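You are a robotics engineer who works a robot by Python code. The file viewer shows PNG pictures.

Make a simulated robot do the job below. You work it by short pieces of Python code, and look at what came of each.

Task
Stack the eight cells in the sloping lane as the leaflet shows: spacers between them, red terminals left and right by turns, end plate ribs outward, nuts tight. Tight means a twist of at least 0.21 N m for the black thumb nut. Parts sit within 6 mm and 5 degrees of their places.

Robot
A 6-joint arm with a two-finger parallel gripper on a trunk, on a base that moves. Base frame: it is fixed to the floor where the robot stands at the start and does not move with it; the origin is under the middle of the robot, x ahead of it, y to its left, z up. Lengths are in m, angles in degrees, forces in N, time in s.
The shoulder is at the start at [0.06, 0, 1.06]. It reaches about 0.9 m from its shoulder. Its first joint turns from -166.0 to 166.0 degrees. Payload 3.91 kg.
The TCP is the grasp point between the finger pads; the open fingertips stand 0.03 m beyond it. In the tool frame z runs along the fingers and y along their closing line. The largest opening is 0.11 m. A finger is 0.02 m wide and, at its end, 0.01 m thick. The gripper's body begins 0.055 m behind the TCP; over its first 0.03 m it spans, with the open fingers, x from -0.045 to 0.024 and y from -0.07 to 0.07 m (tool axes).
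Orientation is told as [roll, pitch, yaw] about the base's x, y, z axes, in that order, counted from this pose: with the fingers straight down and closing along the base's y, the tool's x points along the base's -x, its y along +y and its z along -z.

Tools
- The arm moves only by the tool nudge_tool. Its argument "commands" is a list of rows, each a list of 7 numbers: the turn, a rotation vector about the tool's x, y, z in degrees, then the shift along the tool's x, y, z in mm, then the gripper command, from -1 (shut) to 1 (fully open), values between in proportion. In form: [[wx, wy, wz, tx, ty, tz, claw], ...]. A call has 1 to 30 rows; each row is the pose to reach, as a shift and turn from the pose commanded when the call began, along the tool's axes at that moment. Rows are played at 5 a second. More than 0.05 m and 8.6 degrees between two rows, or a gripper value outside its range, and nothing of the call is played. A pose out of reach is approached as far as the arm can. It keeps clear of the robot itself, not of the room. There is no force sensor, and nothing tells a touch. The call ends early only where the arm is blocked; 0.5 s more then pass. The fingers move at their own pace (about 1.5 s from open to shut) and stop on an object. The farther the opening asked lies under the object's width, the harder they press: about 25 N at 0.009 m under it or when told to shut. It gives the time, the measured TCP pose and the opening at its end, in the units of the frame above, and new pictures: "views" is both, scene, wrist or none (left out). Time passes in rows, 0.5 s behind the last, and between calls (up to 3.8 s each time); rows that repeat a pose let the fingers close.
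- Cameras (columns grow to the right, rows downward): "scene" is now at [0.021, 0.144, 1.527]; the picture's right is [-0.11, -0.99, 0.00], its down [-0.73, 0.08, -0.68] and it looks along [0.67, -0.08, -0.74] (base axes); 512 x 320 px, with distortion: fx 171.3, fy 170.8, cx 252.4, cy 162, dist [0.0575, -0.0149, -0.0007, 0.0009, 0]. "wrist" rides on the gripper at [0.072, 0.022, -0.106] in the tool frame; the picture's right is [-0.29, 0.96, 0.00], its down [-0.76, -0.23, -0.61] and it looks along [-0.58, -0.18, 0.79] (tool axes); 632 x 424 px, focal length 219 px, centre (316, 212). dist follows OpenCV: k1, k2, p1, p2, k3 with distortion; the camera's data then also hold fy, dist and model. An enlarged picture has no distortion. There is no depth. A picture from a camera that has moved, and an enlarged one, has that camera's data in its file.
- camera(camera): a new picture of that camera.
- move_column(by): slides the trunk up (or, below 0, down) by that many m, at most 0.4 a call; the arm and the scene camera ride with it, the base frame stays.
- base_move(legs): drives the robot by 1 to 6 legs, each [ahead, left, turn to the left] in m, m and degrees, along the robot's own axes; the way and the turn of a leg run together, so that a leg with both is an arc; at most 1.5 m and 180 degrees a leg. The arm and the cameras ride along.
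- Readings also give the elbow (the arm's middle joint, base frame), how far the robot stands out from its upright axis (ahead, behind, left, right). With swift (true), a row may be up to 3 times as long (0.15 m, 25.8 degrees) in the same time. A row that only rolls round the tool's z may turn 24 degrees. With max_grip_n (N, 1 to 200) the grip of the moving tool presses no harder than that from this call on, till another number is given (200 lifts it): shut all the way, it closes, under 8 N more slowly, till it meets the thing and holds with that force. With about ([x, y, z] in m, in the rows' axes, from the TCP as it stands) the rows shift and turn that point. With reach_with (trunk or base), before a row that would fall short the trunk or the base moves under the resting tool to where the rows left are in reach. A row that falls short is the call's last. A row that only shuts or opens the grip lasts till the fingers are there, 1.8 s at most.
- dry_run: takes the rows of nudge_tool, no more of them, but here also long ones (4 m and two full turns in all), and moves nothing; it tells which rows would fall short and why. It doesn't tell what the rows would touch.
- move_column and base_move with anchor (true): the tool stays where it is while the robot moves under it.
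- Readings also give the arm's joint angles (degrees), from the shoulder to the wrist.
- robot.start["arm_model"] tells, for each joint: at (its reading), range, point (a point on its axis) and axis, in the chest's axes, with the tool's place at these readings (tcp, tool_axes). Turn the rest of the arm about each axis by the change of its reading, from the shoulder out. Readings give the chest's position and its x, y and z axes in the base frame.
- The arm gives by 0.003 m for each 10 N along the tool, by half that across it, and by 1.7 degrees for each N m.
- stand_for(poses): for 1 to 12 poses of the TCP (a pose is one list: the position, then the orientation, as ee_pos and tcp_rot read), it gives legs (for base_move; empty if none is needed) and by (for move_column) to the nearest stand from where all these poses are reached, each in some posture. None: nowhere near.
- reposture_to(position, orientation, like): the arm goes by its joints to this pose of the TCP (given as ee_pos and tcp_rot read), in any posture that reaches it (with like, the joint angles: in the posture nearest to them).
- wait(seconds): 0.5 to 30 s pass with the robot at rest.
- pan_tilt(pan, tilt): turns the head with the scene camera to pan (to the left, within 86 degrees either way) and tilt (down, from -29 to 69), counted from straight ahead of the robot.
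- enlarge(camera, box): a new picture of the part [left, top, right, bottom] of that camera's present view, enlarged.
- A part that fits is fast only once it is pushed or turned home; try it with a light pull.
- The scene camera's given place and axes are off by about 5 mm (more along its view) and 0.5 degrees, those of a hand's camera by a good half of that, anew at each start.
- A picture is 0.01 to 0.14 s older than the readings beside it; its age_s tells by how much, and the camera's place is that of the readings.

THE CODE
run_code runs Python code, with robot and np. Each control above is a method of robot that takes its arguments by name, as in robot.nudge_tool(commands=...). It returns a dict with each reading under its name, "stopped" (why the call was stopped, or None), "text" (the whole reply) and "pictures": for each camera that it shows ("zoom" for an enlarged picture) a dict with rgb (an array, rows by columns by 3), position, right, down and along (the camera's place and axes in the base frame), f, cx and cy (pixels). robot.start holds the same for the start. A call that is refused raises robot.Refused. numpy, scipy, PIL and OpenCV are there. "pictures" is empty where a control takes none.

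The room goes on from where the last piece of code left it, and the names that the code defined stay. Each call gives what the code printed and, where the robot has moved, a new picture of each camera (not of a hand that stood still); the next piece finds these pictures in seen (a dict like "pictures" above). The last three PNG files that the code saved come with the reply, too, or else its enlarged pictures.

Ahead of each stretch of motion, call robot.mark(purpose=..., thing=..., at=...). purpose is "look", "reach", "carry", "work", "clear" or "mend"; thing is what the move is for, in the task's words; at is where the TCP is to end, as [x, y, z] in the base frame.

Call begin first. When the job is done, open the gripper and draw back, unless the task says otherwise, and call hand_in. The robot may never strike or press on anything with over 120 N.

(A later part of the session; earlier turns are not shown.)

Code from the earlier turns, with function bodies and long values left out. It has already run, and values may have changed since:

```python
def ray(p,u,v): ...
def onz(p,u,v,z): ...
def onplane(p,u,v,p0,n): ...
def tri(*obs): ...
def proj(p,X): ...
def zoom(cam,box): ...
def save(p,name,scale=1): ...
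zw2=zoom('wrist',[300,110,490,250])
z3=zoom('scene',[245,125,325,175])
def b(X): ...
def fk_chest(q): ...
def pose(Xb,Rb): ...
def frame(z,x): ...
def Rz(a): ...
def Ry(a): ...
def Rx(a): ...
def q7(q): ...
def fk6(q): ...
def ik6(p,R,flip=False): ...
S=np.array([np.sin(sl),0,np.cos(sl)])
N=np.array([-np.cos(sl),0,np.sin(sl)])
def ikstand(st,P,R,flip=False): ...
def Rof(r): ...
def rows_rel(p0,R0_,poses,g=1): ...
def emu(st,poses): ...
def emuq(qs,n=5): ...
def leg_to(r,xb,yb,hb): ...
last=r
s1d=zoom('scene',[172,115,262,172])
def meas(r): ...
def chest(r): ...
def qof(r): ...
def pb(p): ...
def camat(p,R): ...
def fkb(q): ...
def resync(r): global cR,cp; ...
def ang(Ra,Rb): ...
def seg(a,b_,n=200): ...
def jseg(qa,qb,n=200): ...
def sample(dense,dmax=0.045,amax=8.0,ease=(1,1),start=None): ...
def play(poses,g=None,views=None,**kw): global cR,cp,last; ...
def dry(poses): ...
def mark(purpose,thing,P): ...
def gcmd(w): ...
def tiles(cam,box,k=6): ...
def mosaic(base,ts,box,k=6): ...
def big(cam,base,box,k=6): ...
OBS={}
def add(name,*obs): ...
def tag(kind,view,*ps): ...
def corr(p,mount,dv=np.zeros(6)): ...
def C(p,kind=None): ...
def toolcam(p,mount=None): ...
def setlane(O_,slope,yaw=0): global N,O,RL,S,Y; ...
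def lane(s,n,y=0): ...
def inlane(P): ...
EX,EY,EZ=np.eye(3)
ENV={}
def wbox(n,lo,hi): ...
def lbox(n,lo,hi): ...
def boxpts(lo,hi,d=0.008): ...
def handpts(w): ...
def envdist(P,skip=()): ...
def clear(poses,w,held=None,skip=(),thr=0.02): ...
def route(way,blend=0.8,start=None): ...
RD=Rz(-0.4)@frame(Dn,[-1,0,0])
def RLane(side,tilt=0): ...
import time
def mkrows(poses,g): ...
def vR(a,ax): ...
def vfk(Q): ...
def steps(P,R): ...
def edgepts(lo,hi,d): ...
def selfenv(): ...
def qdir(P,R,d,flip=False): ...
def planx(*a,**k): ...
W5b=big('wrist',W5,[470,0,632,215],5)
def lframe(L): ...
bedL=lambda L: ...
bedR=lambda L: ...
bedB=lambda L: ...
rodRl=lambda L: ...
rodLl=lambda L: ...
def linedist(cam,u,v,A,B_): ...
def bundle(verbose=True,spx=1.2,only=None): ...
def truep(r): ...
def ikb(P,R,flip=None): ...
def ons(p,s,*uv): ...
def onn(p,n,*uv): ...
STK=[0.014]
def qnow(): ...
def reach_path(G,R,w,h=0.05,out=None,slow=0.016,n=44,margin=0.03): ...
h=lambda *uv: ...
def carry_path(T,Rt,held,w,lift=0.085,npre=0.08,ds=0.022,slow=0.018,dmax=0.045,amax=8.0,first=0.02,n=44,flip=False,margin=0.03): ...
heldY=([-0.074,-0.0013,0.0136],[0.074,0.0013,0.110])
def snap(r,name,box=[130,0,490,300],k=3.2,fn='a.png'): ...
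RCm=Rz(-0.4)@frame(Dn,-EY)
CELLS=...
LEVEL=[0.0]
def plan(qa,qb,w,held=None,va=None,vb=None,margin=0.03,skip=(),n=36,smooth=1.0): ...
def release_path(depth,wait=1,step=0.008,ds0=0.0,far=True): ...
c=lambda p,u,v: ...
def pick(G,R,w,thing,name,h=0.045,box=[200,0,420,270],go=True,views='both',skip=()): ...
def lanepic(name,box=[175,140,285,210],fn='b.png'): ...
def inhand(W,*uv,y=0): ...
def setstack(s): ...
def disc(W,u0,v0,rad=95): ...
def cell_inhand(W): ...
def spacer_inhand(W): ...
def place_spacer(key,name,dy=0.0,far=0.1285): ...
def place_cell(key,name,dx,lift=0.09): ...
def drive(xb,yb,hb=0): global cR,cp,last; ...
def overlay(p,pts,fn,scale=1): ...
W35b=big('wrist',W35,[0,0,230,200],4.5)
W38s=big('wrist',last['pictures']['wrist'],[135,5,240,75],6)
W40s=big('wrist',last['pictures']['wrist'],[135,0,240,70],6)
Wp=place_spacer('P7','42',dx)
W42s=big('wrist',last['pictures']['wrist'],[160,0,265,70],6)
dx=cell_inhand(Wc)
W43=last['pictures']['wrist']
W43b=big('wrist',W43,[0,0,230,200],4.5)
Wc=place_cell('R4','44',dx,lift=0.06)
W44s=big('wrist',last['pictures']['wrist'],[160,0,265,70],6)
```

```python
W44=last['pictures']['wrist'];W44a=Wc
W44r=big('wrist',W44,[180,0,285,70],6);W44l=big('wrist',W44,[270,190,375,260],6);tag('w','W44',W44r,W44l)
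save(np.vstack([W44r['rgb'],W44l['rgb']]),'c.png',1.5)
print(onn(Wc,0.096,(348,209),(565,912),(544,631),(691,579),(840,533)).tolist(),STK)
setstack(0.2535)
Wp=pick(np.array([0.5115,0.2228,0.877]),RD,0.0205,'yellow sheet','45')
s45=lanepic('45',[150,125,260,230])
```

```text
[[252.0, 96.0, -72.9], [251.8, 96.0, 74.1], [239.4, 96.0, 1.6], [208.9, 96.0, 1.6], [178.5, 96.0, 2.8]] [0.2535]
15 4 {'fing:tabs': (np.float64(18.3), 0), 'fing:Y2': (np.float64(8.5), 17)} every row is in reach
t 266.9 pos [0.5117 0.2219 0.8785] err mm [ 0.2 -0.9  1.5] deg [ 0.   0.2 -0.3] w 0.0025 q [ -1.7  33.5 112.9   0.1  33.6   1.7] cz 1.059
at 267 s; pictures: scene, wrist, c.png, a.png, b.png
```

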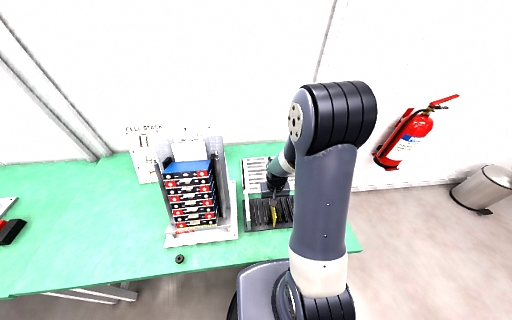

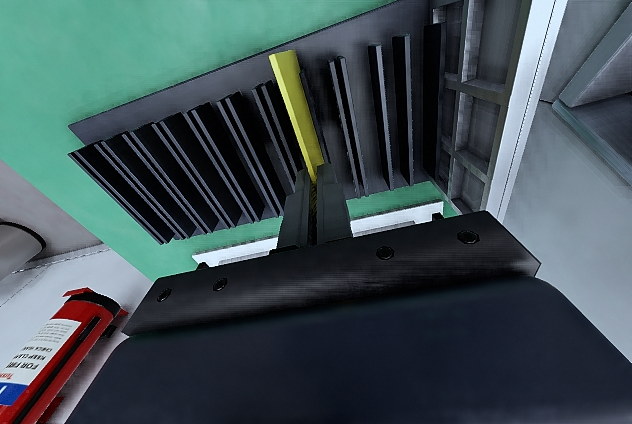

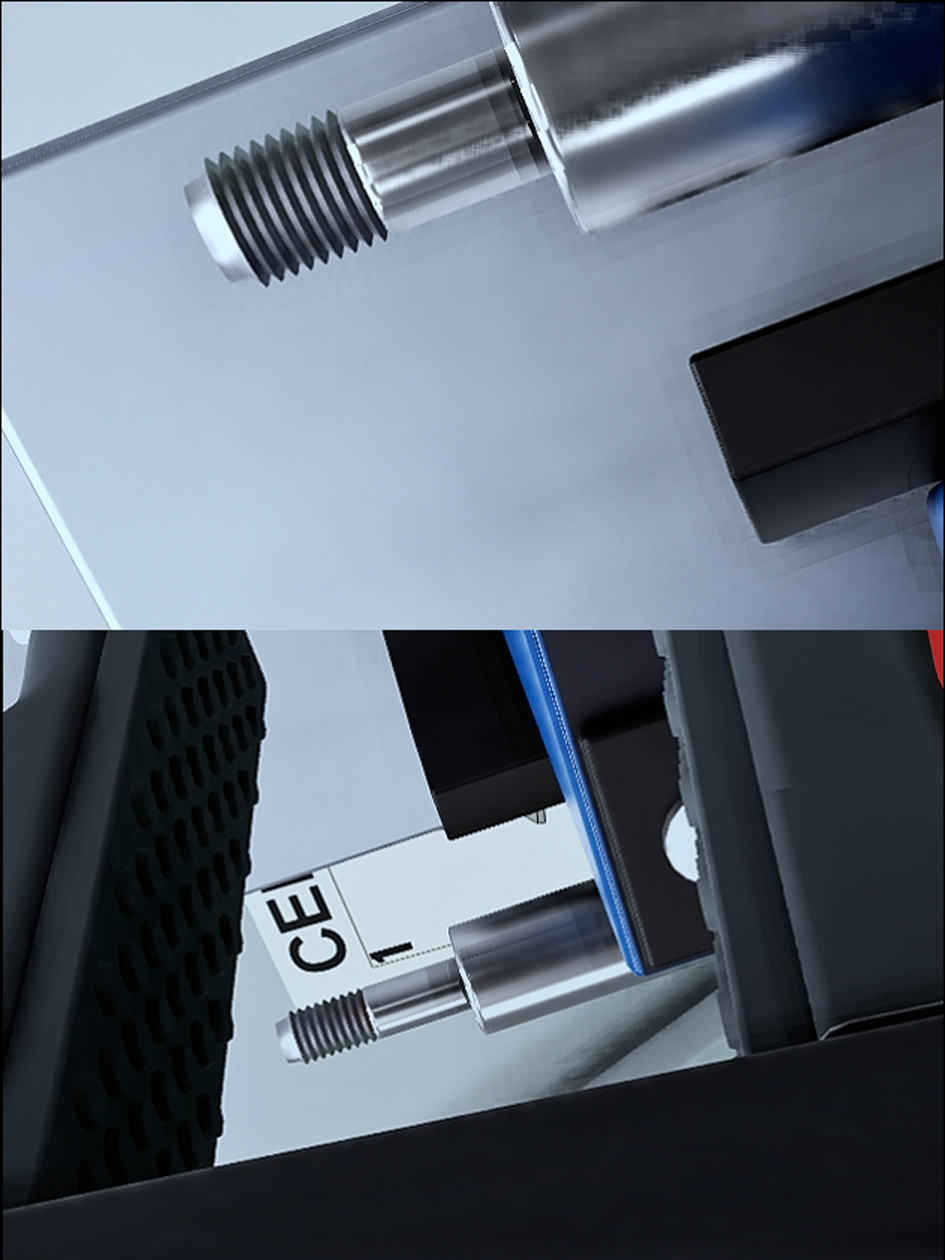

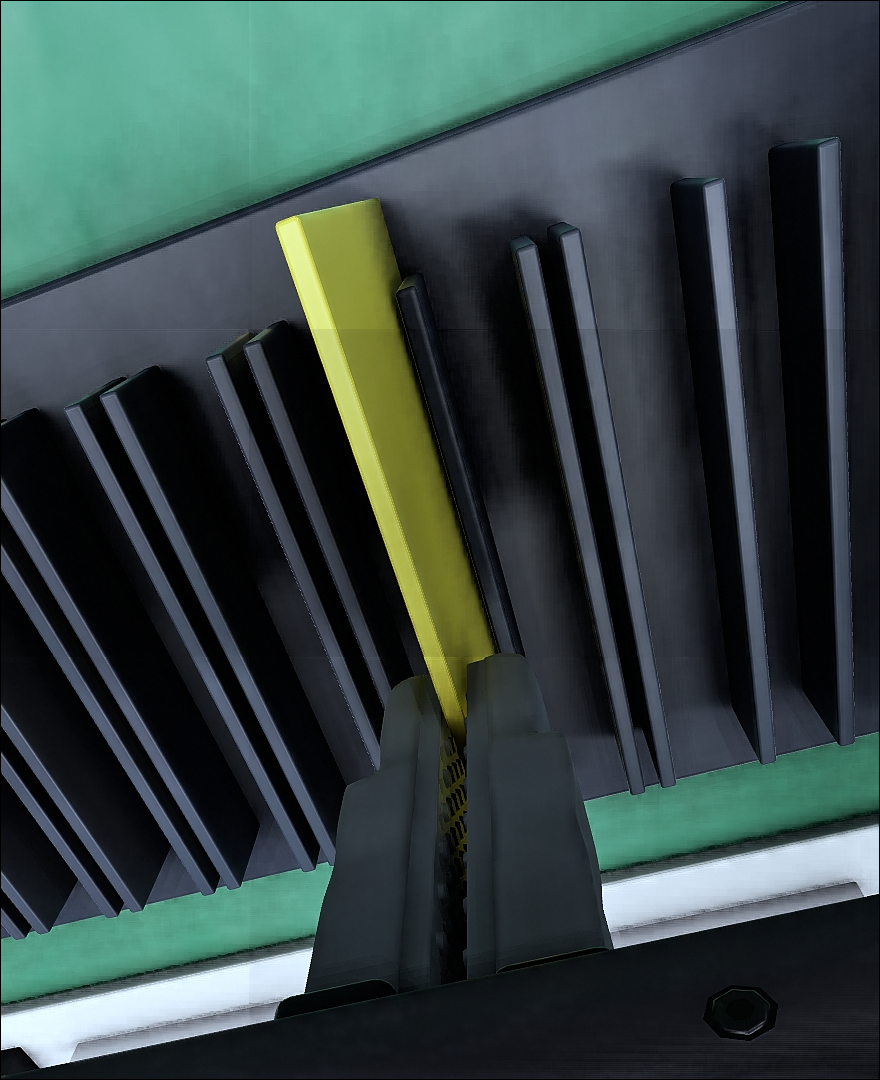

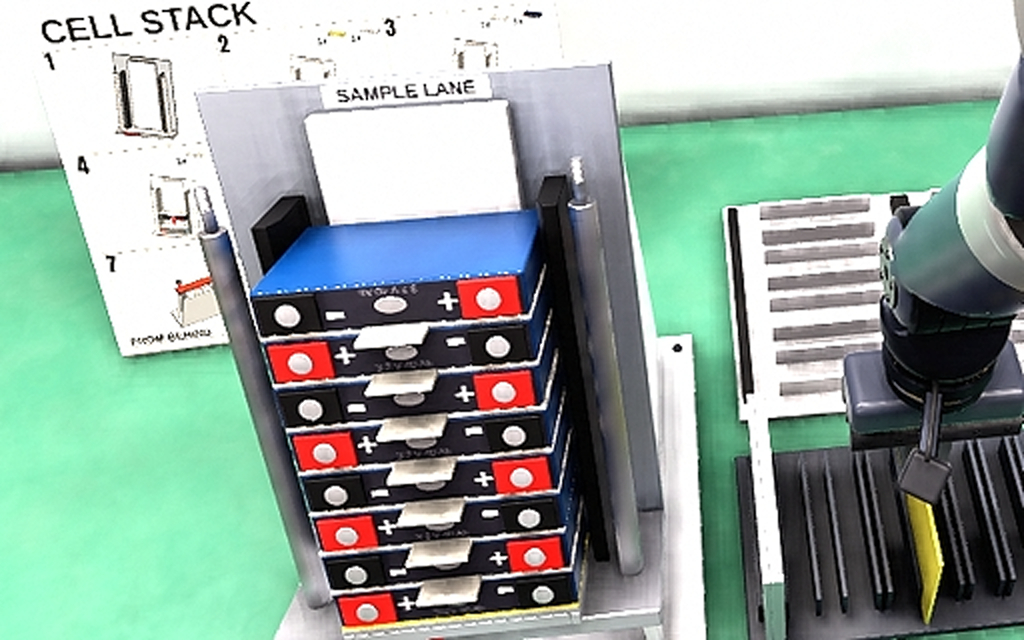

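```python
X=onplane(toolcam(Wp),286,219,[0,0,0.0145],EZ);print(X*1000);dx=X[0]-0.074
ENV.pop('Y2',None);LEVEL[0]=0
Rt=RLane(-1,9.5);T=lane(STK[0]+0.0208,0.1092,dx+0.0002)
p1,p2=carry_path(T,Rt,heldY,0.003,ds=0.009)
cl=clear(p1+p2,0.003,heldY,thr=0.02);d=dry(p1+p2);print(len(p1),len(p2),cl,d)
assert d.startswith('every') and all(v[0]>-1 for v in cl.values()) and all(v[1]>=len(p1)-1 or v[1]<3 or v[0]>15 for v in cl.values())
mark('carry','yellow sheet',T)
r=play(p1+p2,-1,views='wrist');tp=1000*inlane(truep(r));print(tp,1000*inlane(T))
snap(r,'W46',[200,0,420,270],3,'c.png')
assert np.abs(tp.mean(0)-1000*inlane(T)).max()<3
out=release_path(0.017,wait=2,far=False);out=out[:-1]+[(out[-2][0]+0.010*N+0.002*S,Rt),(out[-2][0]+0.017*N+0.004*S,Rt)]
mark('clear','yellow sheet',out[-1][0])
r=play(out,gcmd(0.0085),views='wrist')
W47a=snap(r,'W47',[200,0,420,270],4)
```

```text
[73.3163  0.2194 14.5   ]
19 6 {'held:bench': (np.float64(4.3), 0), 'held:stack': (np.float64(1.4), 24), 'held:termL': (np.float64(2.4), 24), 'held:termR': (np.float64(2.4), 24), 'held:guideL': (np.float64(1.7), 22), 'held:guideR': (np.float64(0.7), 24), 'fing:stack': (np.float64(4.5), 24), 'held:bed': (np.float64(0.5), 24), 'held:back': (np.float64(15.5), 24)} every row is in reach
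t 272.4 pos [0.5316 0.5326 1.111 ] err mm [-1.2  0.5  1.4] deg [-0.28  0.03 -0.1 ] w 0.0021 q [-59.7  19.2  99.6 -68.1  50.8  11.5] cz 1.06
[[275.1096 110.8802   0.0533]
 [274.9319 110.4981   0.1783]
 [275.3397 109.8861  -0.4003]] [274.3    109.2     -0.4837]
t 274.7 pos [0.4979 0.5322 1.1285] err mm [-0.1 -0.1 -1.1] deg [-0.28  0.03 -0.1 ] w 0.0081 q [-64.5  15.3 100.8 -65.3  55.9  10.4] cz 1.06
at 275 s; pictures: scene, wrist, c.png, a.png
```

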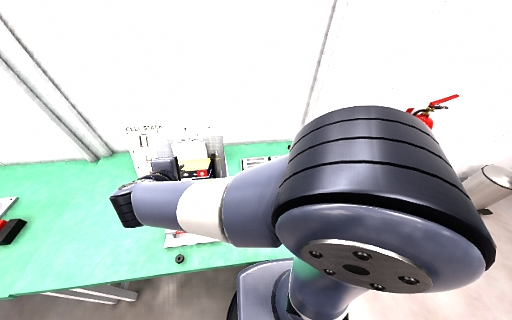

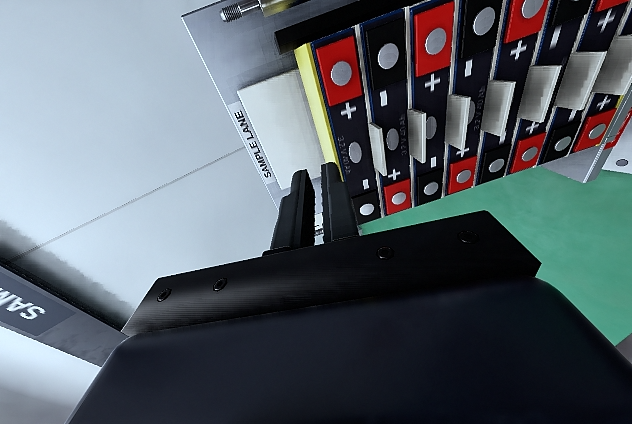

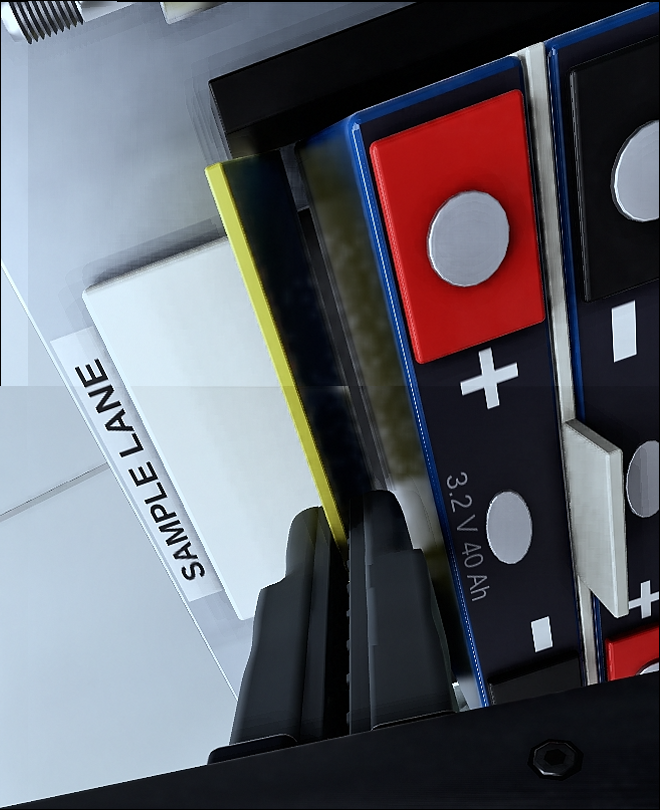

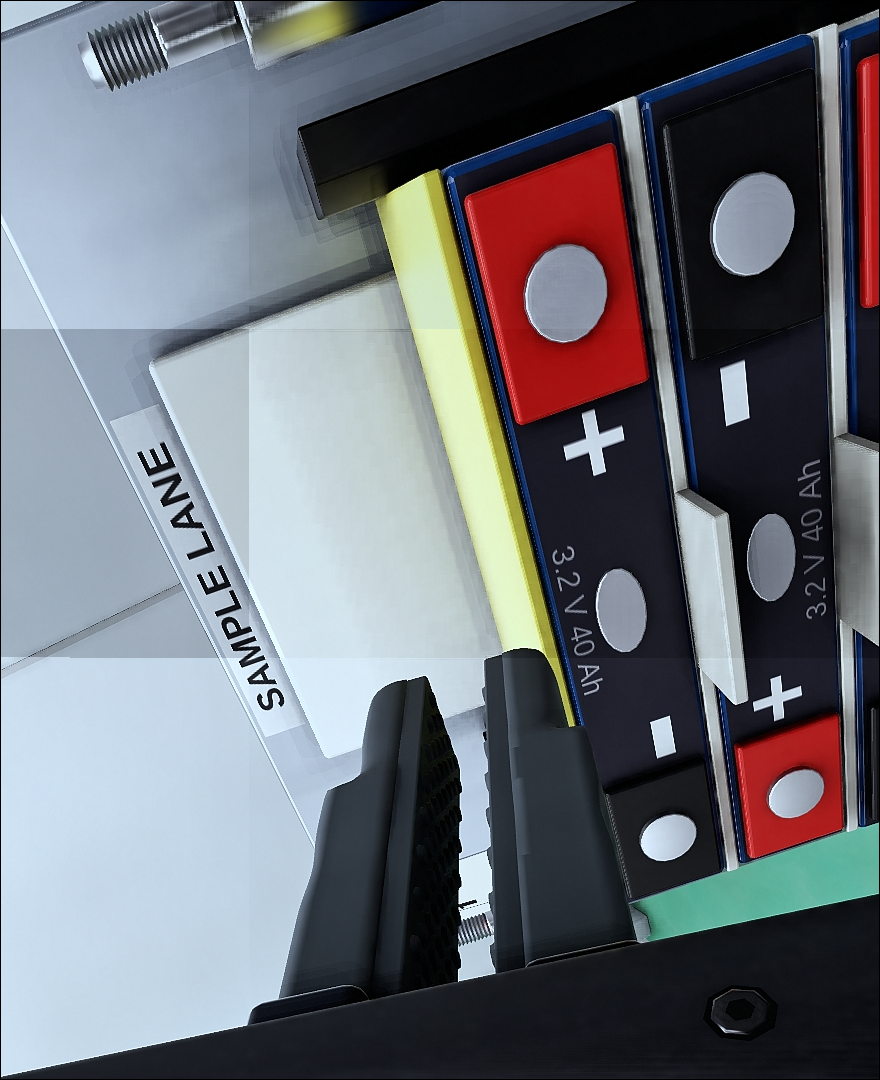

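```python
W47r=big('wrist',last['pictures']['wrist'],[200,0,305,70],6);tag('w','W47',W47r)
print(onn(W47a,0.097,(425,174),(439,169),(621,610)).tolist())
setstack(0.2563)
G=np.array([0.5128,0.3333,0.8725])
p1,p2=reach_path(G,RD,0.028,h=0.05,out=N,margin=0.028);print(len(p1),len(p2),clear(p1+p2,0.028,thr=0.026),dry(p1+p2))
```

```text
[[254.8, 97.0, -72.4], [252.7, 97.0, -72.4], [238.9, 97.0, 1.4]]
15 4 {'body:rodR': (np.float64(11.3), 18), 'fing:E1': (np.float64(5.7), 17), 'body:back': (np.float64(25.9), 18)} every row is in reach
at 275 s; pictures: scene, wrist, 586_zoom.png
```

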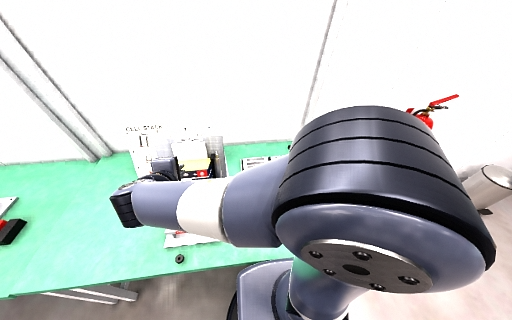

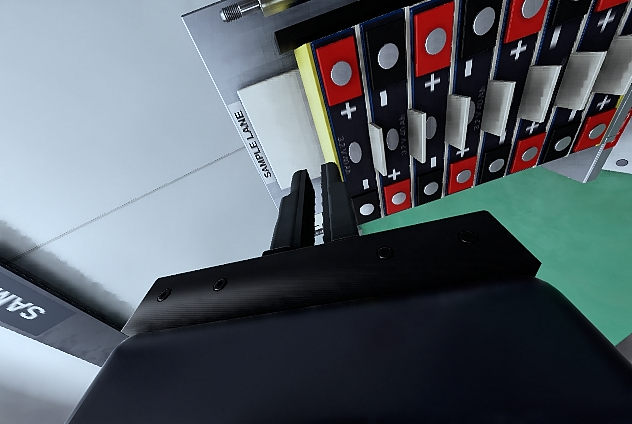

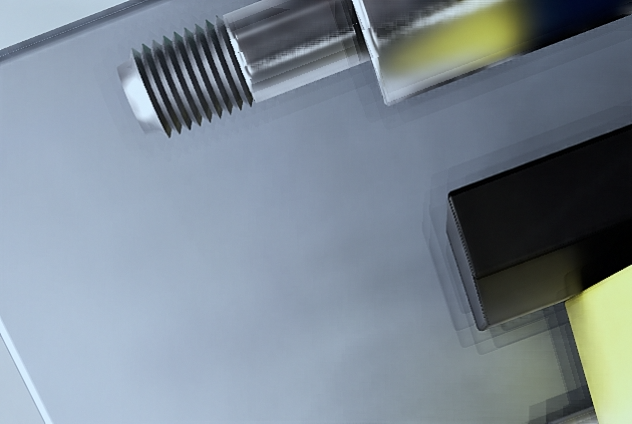

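```python
ed=[onz(C(s45),u,v,z) for (u,v),z in zip(h((842,365),(846,425),(851,445)),(0.985,0.965,0.94))];print(ed,[e[1]-0.2222 for e in ed])
assert max(e[1]-0.2222 for e in ed)<0.079
mark('reach','end plate',G)
P=p1+p2+[p2[-1]]*2
r=play(P,[gcmd(0.028)]*(len(P)-1)+[-1],views='both');tag('s','S48',r['pictures']['scene'])
Wp=snap(r,'W48',[200,0,420,270],4)
s48=lanepic('48',[150,125,260,230])
```

```text
[array([0.5216, 0.2816, 0.985 ]), array([0.4907, 0.283 , 0.965 ]), array([0.491 , 0.2789, 0.94  ])] [np.float64(0.05938946971293446), np.float64(0.06078984657649794), np.float64(0.05666659210853736)]
t 279.3 pos [0.513  0.3327 0.8733] err mm [ 0.2 -0.6  0.8] deg [ 0.1  0.1 -0.3] w 0.0137 q [-19.7  36.3 108.7   0.   35.1  19.8] cz 1.06
at 279 s; pictures: scene, wrist, a.png, b.png
```

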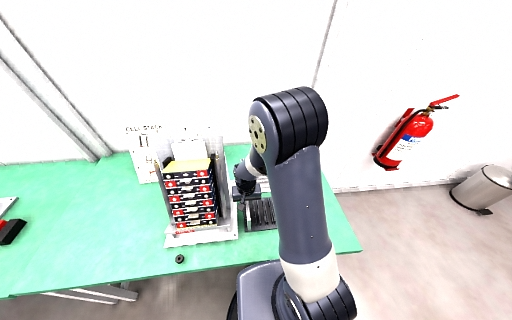

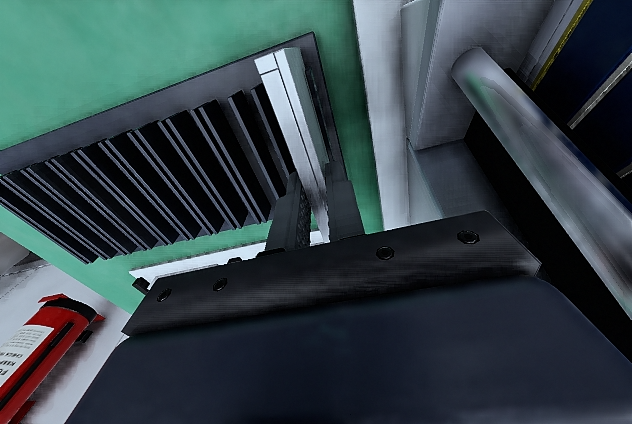

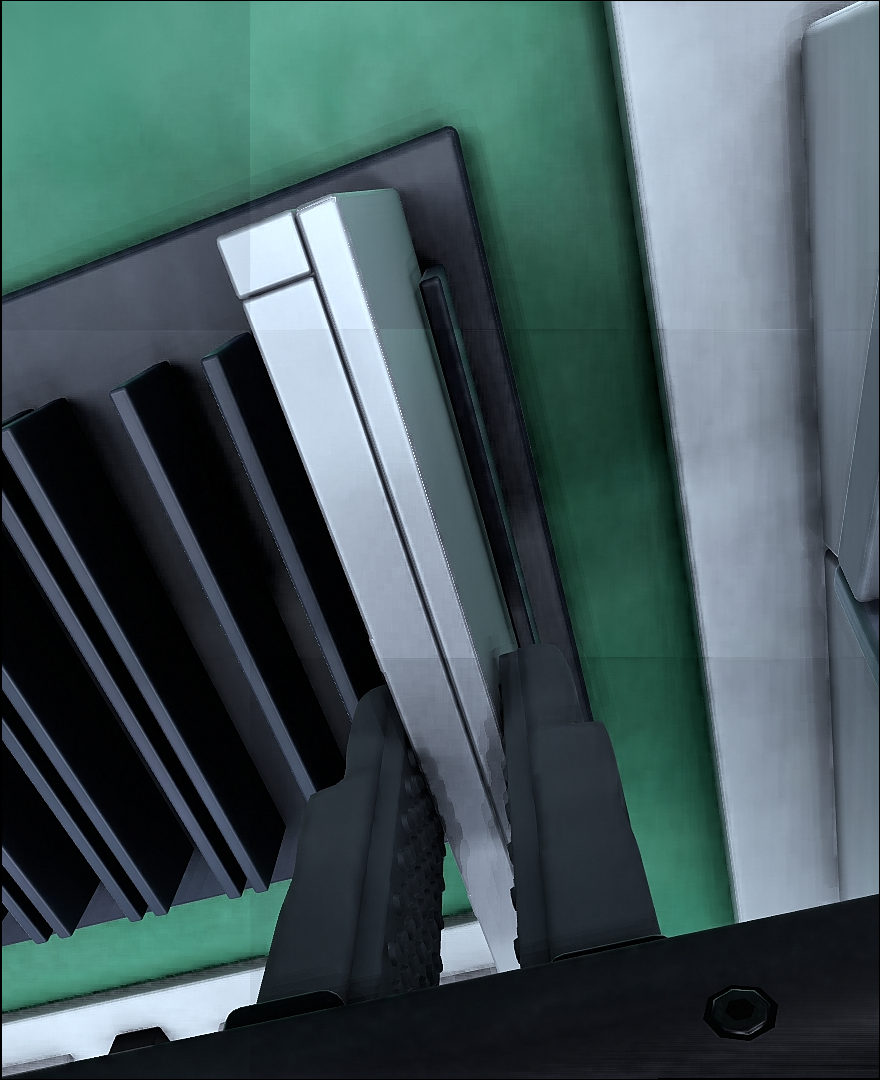

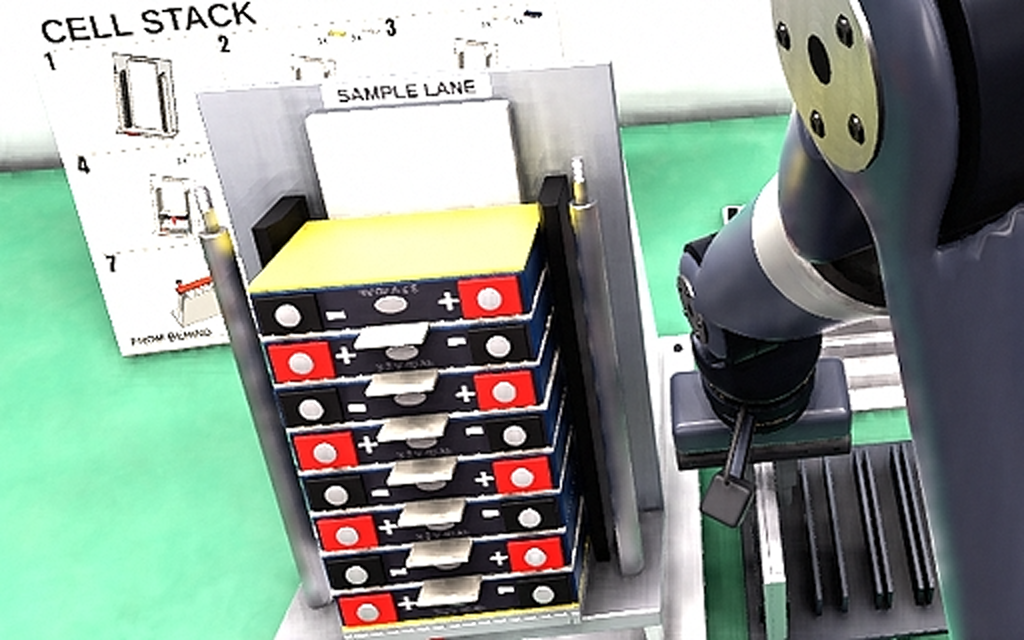

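```python
X=[onplane(toolcam(Wp),u,v,[0,0,0.0105],EZ) for u,v in [(217,239),(335,194)]];print(np.array(X)*1000);dx=np.mean([x[0] for x in X])-0.074
ENV.pop('E1',None);LEVEL[0]=3
heldE=([-0.074,-0.007,0.010],[0.074,0.007,0.106])
Rt=RLane(-1,9.0);T=lane(STK[0]+0.0258,0.1068,dx+0.0003)
p1,p2=carry_path(T,Rt,heldE,0.014,ds=0.007,lift=0.06,margin=0.03);LEVEL[0]=0
cl=clear(p1+p2,0.014,heldE,thr=0.024);d=dry(p1+p2);print(len(p1),len(p2),cl,d)
assert d.startswith('every') and all(v[0]>-1 for v in cl.values()) and all(v[1]>=len(p1)-1 or v[1]<3 or v[0]>10 for v in cl.values())
mark('carry','end plate',T)
r=play(p1+p2,-1,views='wrist');tp=1000*inlane(truep(r));print(tp,1000*inlane(T))
snap(r,'W49',[200,0,420,270],3,'c.png')
assert np.abs(tp.mean(0)-1000*inlane(T)).max()<3
out=release_path(0.021,wait=2,far=False);out=out[:-1]+[(out[-2][0]+0.010*N+0.002*S,Rt),(out[-2][0]+0.017*N+0.004*S,Rt)]
mark('clear','end plate',out[-1][0])
r=play(out,gcmd(0.020),views='wrist')
W50a=snap(r,'W50',[200,0,420,270],4)
```

```text
[[73.7516 -6.9174 10.5   ]
 [73.7422  6.6711 10.5   ]]
19 6 {'body:rodR': (np.float64(11.3), 0), 'held:bench': (np.float64(3.8), 0), 'held:stack': (np.float64(2.3), 24), 'held:termL': (np.float64(3.3), 24), 'held:termR': (np.float64(3.3), 24), 'held:guideL': (np.float64(1.2), 23), 'held:rodL': (np.float64(23.0), 23), 'held:guideR': (np.float64(1.2), 24), 'held:rodR': (np.float64(23.0), 24), 'fing:stack': (np.float64(4.3), 24), 'held:bed': (np.float64(1.0), 24), 'held:back': (np.float64(16.0), 24)} every row is in reach
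t 284.9 pos [0.5377 0.5334 1.1151] err mm [-0.5  0.9 -0.6] deg [-0.29 -0.16  0.01] w 0.0134 q [-59.1  19.3  98.8 -68.3  50.7  10.9] cz 1.06
[[281.3446 106.9865   0.9104]
 [281.5771 107.0173   0.6263]
 [281.7915 106.3366   1.673 ]] [282.1    106.8      0.0469]
t 287.1 pos [0.4999 0.5323 1.1374] err mm [ 0.3 -0.4  0.1] deg [-0.28 -0.11 -0.07] w 0.0204 q [-64.5  14.7 100.2 -65.1  56.4   9.6] cz 1.06
at 287 s; pictures: scene, wrist, c.png, a.png
```

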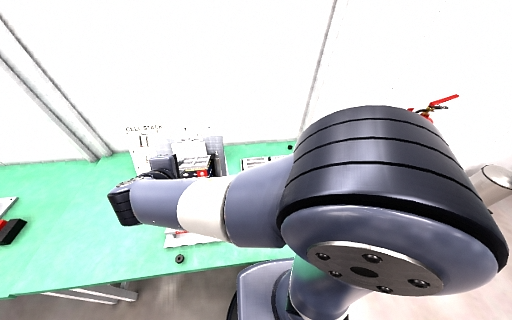

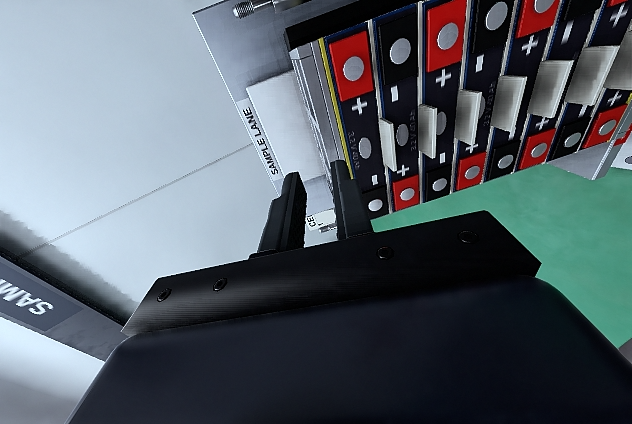

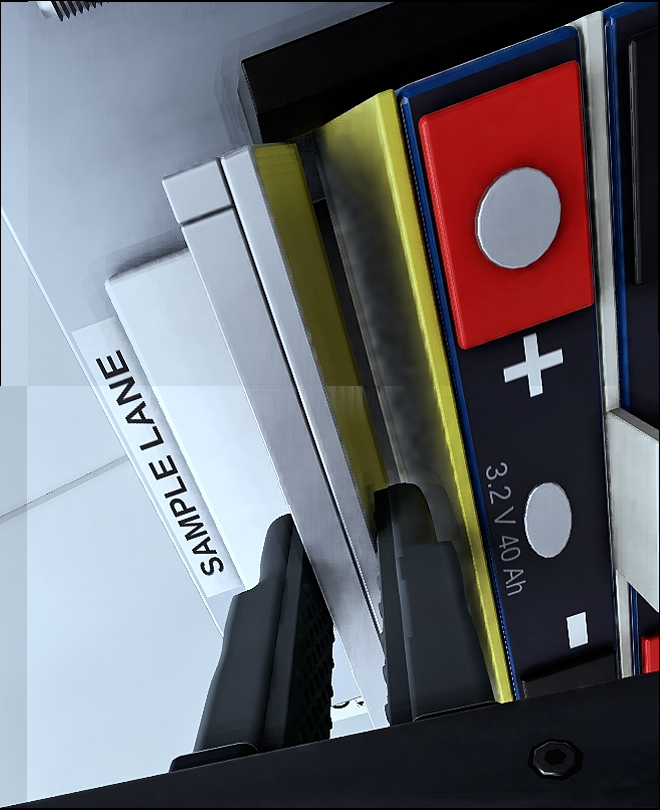

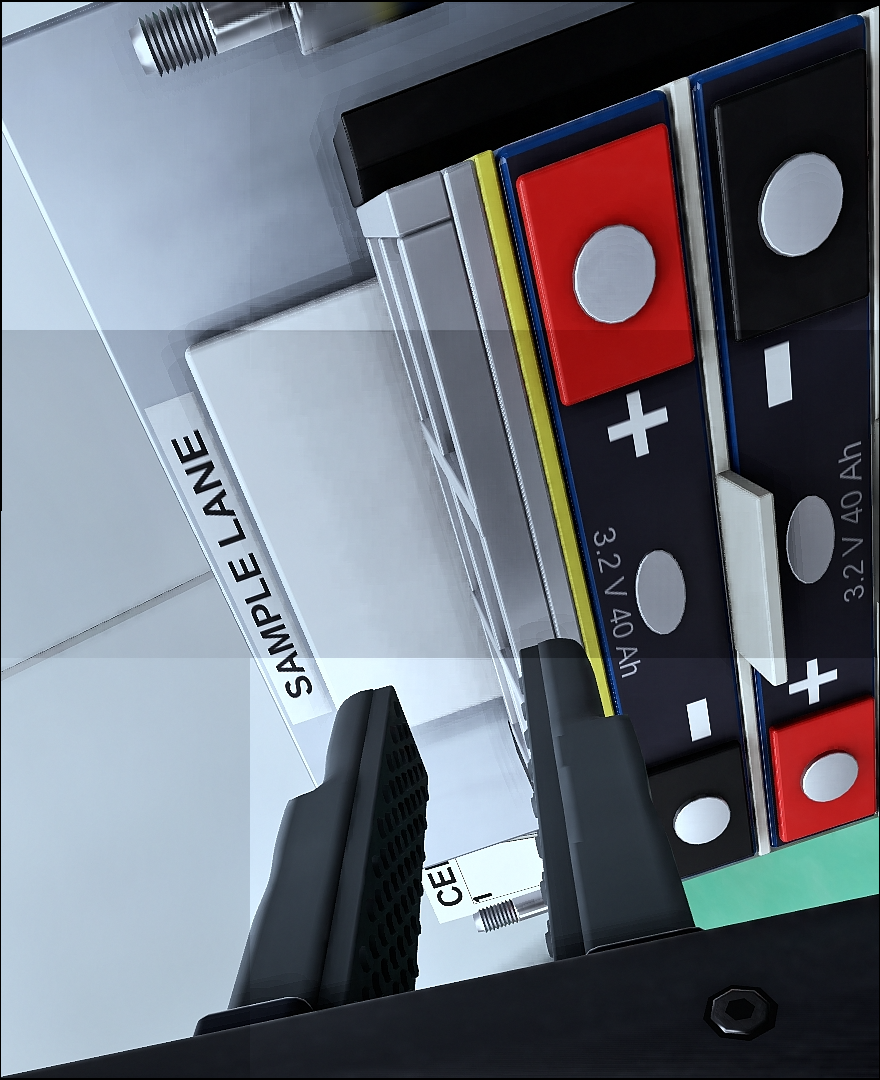

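```python
W50=last['pictures']['wrist']
W50r=big('wrist',W50,[210,0,315,70],6);W50l=big('wrist',W50,[280,185,385,255],6);tag('w','W50',W50r,W50l)
print(onn(W50a,0.097,(389,192),(472,160),(492,151),(661,591)).tolist())
print('hole near',tri((C(z3),470,240),(C(zw2),93,336)),'far',onz(C(z3),472,98,0.776),onz(C(z3),470,240,0.776))
print('corner far',tri((C(W35b),42,196),(C(W43b),324,65),(C(z3),455,85)),'bottom',tri((C(W35b),130,196),(C(W43b),398,73)))
print([onz(C(z3),u,v,0.776) for u,v in [(455,85),(492,88),(448,252),(490,259)]])
print([onz(C(zw2),u,v,0.776) for u,v in [(80,324),(109,324),(93,336)]])
print('far hole edge',[onz(C(W35b),u,v,0.776) for u,v in [(45,38),(38,47),(20,42),(3,15),(33,3)]])
save(np.vstack([np.hstack([W38s['rgb'],W40s['rgb']]),np.hstack([W42s['rgb'],W44r['rgb']]),np.hstack([W47r['rgb'],W50r['rgb']]),np.hstack([W44l['rgb'],W50l['rgb']])]),'a.png')
```

```text
[[269.0, 97.0, -71.6], [256.0, 97.0, -71.7], [252.9, 97.0, -71.8], [238.8, 97.0, 2.3]]
hole near (array([ 0.743 , -0.0655,  0.7723]), array([0.0006, 0.0006])) far [ 0.9474 -0.0681  0.776 ] [ 0.7384 -0.0646  0.776 ]
corner far (array([ 0.9774, -0.0526,  0.7671]), array([0.0013, 0.0006, 0.0008])) bottom (array([ 0.97  , -0.0497,  0.762 ]), array([0.0004, 0.0004]))
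[array([ 0.9649, -0.0508,  0.776 ]), array([ 0.9693, -0.0888,  0.776 ]), array([ 0.7182, -0.045 ,  0.776 ]), array([ 0.7187, -0.0821,  0.776 ])]
[array([ 0.7233, -0.0827,  0.776 ]), array([ 0.7207, -0.0483,  0.776 ]), array([ 0.7407, -0.0656,  0.776 ])]
far hole edge [array([ 0.9485, -0.0621,  0.776 ]), array([ 0.9506, -0.0617,  0.776 ]), array([ 0.9525, -0.0628,  0.776 ]), array([ 0.9516, -0.0656,  0.776 ]), array([ 0.946 , -0.0652,  0.776 ])]
at 287 s; pictures: a.png
```

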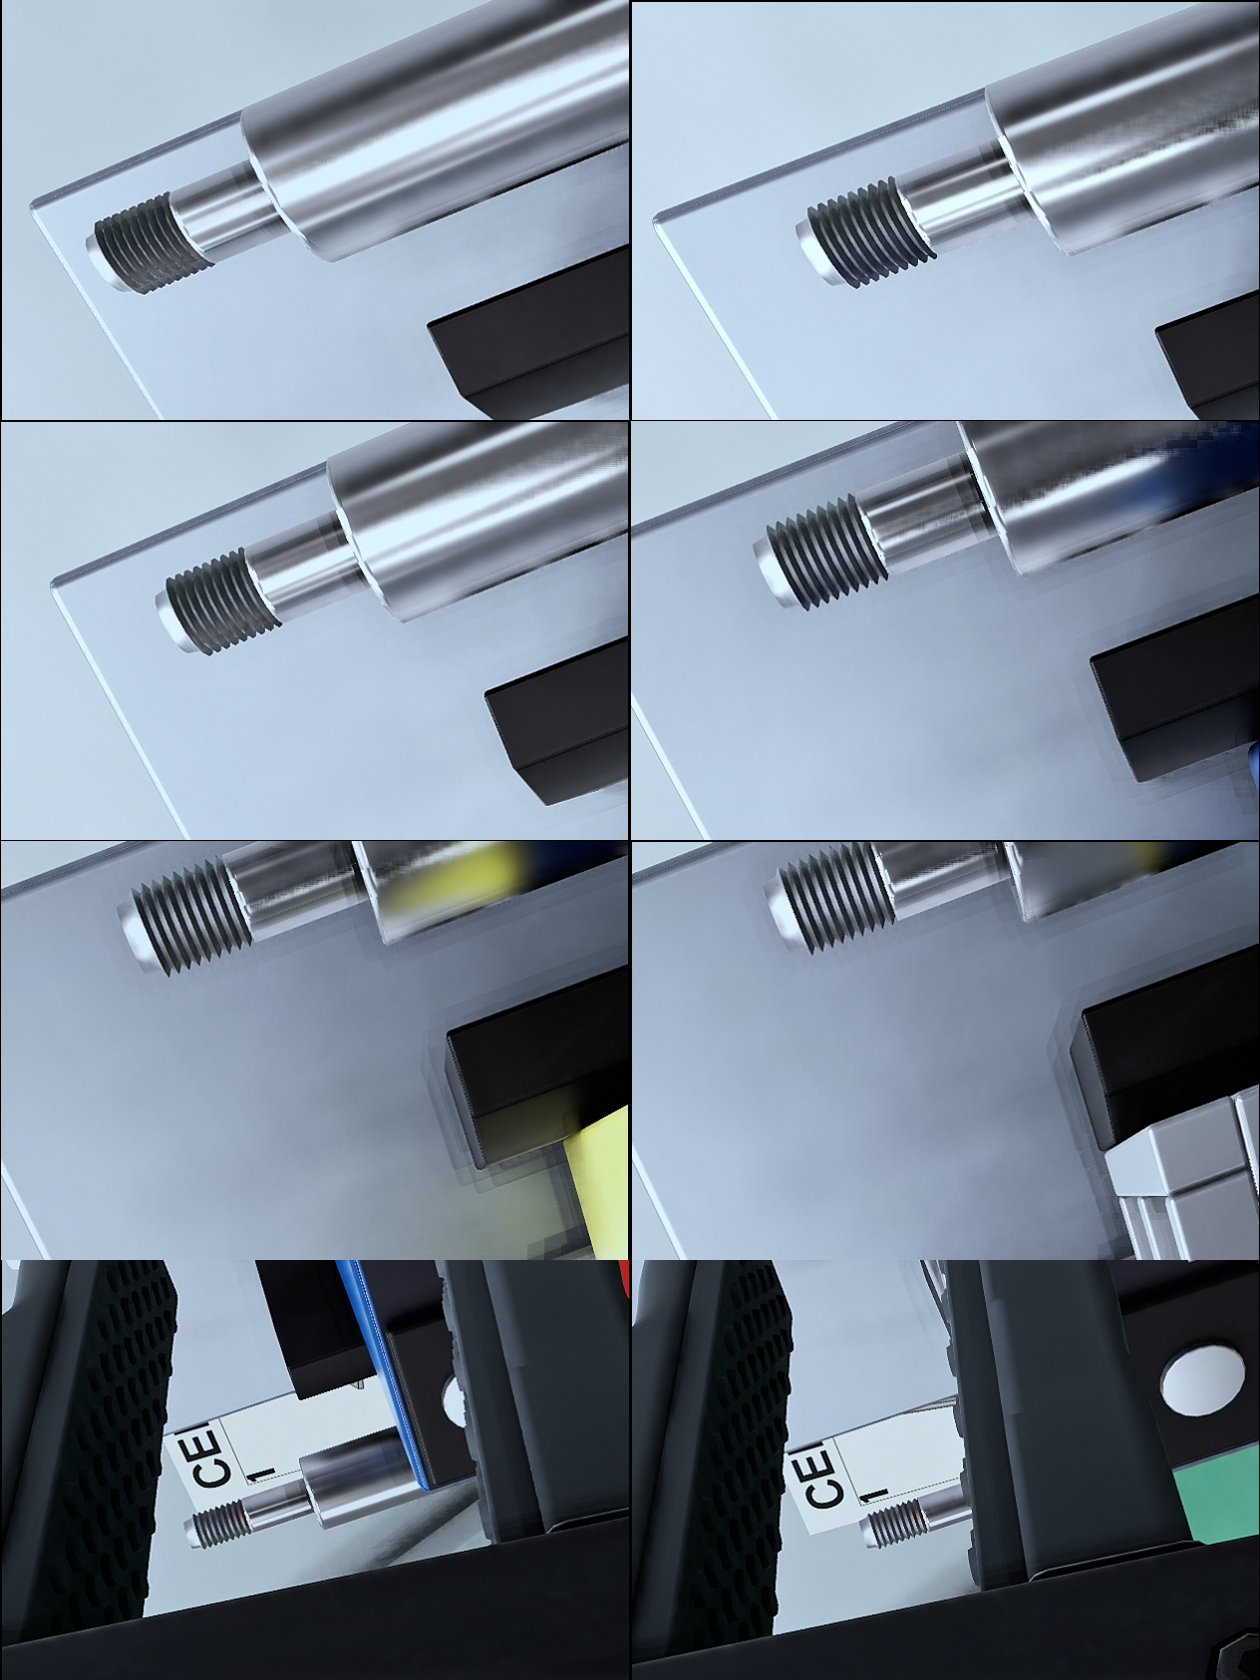

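```python
add('rodR',(W38s,103,265),(W40s,183,255),(W42s,171,201),(W44r,138,155),(W47r,131,98),(W50r,148,76));add('rodL',(W44l,189,273),(W50l,236,273))
add('shR',(W38s,287,186),(W40s,399,171),(W42s,364,120),(W5b,470,881));add('shL',(W44l,312,233),(s1d,80,185))
add('gRtopFo',(W38s,428,325),(W40s,526,329),(W42s,485,273),(W44r,461,238),(W47r,447,193),(W50r,453,171))
add('nut2',(W35b,533,565),(W43b,797,478))
for k in [k for k in OBS if k in('R2r','R2b','R3r','R3b','L3r','L4r','R4b','L2b','E2fl','E2fr','E2bl','E2br','E1bl','E1br','Y2f','P1b','P1tabfb')]: OBS.pop(k)
t0=time.time();bundle(only=['rod','sh','gR','nut']);print(time.time()-t0)
```

```text
wrist [-1.7 -0.4  2.4] [ 0.04  0.14 -0.19] +- [0.2 0.4 0.6] [0.07 0.05 0.06] finger [56.2937  9.9279 30.1683]
scene [ 1.1 -7.7  7.8] [0.16 0.11 0.26]
{'Ox': (0.5199, 0.0005), 'Oy': (0.5334, 0.0003), 'Oz': (0.8149, 0.0008), 'slope': (24.0873, 0.0946), 'yaw': (-0.3547, 0.1234), 'bhw': (0.0593, 0.0002), 'blen': (0.3191, 0.001), 'ry': (0.1048, 0.0002), 'rn': (0.0504, 0.0005), 'rlen': (0.2987, 0.0008), 'rr': (0.0079, 0.0001), 'gin': (0.0754, 0.0006), 'gn': (0.05, 0.001), 'glen': (0.2668, 0.0009), 'shn': (0.0933, 0.0008), 'shw': (0.1243, 0.0008), 'bn': (-0.0118, 0.0007)}
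{'bedBL': [0.2, 0.6, 1.1], 'bedBR': [0.5, 0.4, 0.2], 'bedTL': [-0.1, -0.8, 1.0], 'bedTR': [0.6, -0.3, -1.5], 'rodR': [0.1, 0.2, 0.2], 'rodL': [-0.6, -0.1, 0.0], 'shelfFL': [0.1, -0.6, -0.7], 'shelfFR': [-0.7, -0.6, -0.5], 'gRtopBi': [-0.1, 0.2, 0.2], 'gLtopBi': [0.1, 0.2, -0.2]} [0.0, -0.3, -1.2, -0.2, 0.1, 0.2, 0.3, 0.0, 0.1, 0.0, -0.0, 0.0, 0.3, -0.0, 0.0, 0.2, -0.1, -0.1, -0.0, 0.0, -0.1, -0.6, 0.1, -0.1, 0.2, 0.2]
nut1 [0.3595 0.6122 0.7801] [-97.4 132.7  77.8] [0.6 0.5 1.2] [0.4, 1.1, 0.6, 0.1]
rodR [0.5953 0.4284 1.1083] [ 298.9   50.4 -104.6] [0.5 0.3 0.5] [1.3, 2.1, 0.8, 1.7, 1.4, 2.5, 1.0, 0.7, 0.3, 1.1, 1.2]
rodL [0.5959 0.6377 1.1082] [298.4  50.9 104.8] [0.8 0.5 0.5] [0.3, 0.7, 1.3, 0.7, 0.6, 0.8]
shelfFL [0.4357 0.6576 0.8523] [ -0.5  92.9 123.7] [0.7 0.9 0.9] [0.6, 0.7, 0.5, 0.6]
shelfFR [0.4333 0.4091 0.8525] [  -0.8   93.7 -124.8] [0.7 0.7 0.9] [2.7, 0.2, 0.7, 2.3]
gRtopFi [0.5919 0.4528 1.0746] [266.7  39.9 -80.2] [0.5 0.3 0.5] [1.1, 1.7]
gRtopBi [0.6391 0.4574 1.0538] [266.9 -11.7 -75.2] [0.5 0.4 0.5] [1.0, 1.0]
gRtopC [0.601  0.4578 1.0707] [266.8  30.  -75.1] [0.5 0.3 0.5] [0.5, 0.4]
gRtopFo [0.5919 0.4449 1.0754] [267.4  40.1 -88. ] [0.4 0.3 0.4] [6.3, 1.2, 0.7, 0.3, 0.8, 0.2, 1.3, 1.7]
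shR [0.5816 0.4288 1.0842] [ 271.3   53.  -104.2] [1.  0.3 0.5] [1.7, 0.9, 0.6, 7.1]
shL [0.5832 0.6365 1.0842] [271.4  52.8 103.5] [1.4 1.2 0.8] [0.2, 0.7]
nut2 [0.9364 0.0183 0.7817] [ 141.  -396.7 -512.5] [3.1 0.6 4.2] [0.1, 0.1]
{'S0': ([-0.1, 0.1, 0.3], [0.04, -0.0, 0.01]), 'S1': ([0.1, -0.1, -0.2], [-0.04, 0.01, -0.01]), 'W0': ([0.0, 0.1, 0.1], [-0.01, -0.02, 0.02]), 'W1': ([0.2, 0.3, 0.1], [0.05, -0.02, 0.0]), 'W10': ([-0.4, 1.3, 0.1], [-0.01, -0.0, 0.07]), 'W11': ([0.1, -0.7, 0.1], [-0.02, -0.01, 0.0]), 'W2': ([-0.1, 0.4, 0.5], [-0.08, 0.01, -0.0]), 'W3': ([-0.2, 1.3, -0.2], [0.02, 0.03, 0.01]), 'W35': ([-0.0, -0.1, -0.0], [-0.01, 0.0, -0.01]), 'W38': ([0.5, -0.6, -0.3], [0.01, 0.02, -0.03]), 'W4': ([0.1, -0.6, -0.5], [-0.02, -0.02, 0.01]), 'W40': ([0.1, -0.6, 0.3], [0.0, -0.01, -0.03]), 'W42': ([0.0, -0.0, 0.4], [-0.01, -0.02, -0.0]), 'W43': ([0.0, 0.1, 0.0], [0.01, -0.0, 0.0]), 'W44': ([-0.3, 0.5, -0.7], [-0.0, 0.03, 0.03]), 'W47': ([-0.4, -0.0, 0.1], [-0.01, 0.01, -0.0]), 'W5': ([0.2, -0.1, 0.3], [0.04, -0.05, 0.01]), 'W50': ([0.2, -0.5, -0.4], [-0.02, 0.02, -0.04])}
24.98183250427246
at 287 s; pictures: none, as the robot has not moved
```

```python
setstack(0.2700)
ENV.pop('bench');wbox('bench',[0.317,-0.112,0.72],[1.01,1.2,0.762]);wbox('wall',[1.01,-1,0],[1.1,2,2.5]);wbox('post',[0.98,-0.14,0.76],[1.02,-0.10,2])
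wbox('tray',[0.628,-0.008,0.76],[0.87,0.35,0.787]);wbox('rack',[0.428,0,0.76],[0.597,0.355,0.80])
be=30;RBar=Rz(-0.6)@frame([np.sin(np.radians(be)),0,-np.cos(np.radians(be))],[-1,0,0])
GB=np.array([0.818,-0.0655,0.7945])
p1,p2=reach_path(GB,RBar,0.056,h=0.045,out=N)
print(len(p1),clear(p1+p2,0.056,thr=0.028),dry(p1+p2));print(plan.q[::25].round(0))
mark('reach','cross bar',GB)
r=play(p1,gcmd(0.056),views='both');tag('s','S51',r['pictures']['scene'])
W51a=snap(r,'W51',[200,0,420,270],4)
s51=lanepic('51',[140,120,250,200])
```

```text
19 {'fing:tabs': (np.float64(24.4), 0), 'fing:tray': (np.float64(14.4), 22), 'fing:bench': (np.float64(1.5), 22)} every row is in reach
[[-65.  15. 100. -66.  56.  10.]
 [-62.   9. 103. -56.  61.   7.]
 [-48.   5. 105. -43.  60.   1.]
 [-29.   7. 104. -32.  54.  -8.]
 [-10.  15. 101. -22.  46. -18.]
 [  7.  26.  93. -11.  39. -29.]
 [ 19.  41.  82.   3.  34. -39.]
 [ 27.  55.  69.  19.  32. -46.]]
t 291.9 pos [ 0.7969 -0.0636  0.8337] err mm [1.4 1.6 0.2] deg [-0.1   0.1  -0.17] w 0.0564 q [ 27.9  67.9  56.2  26.2  31.5 -47.1] cz 1.059
at 292 s; pictures: scene, wrist, a.png, b.png
```

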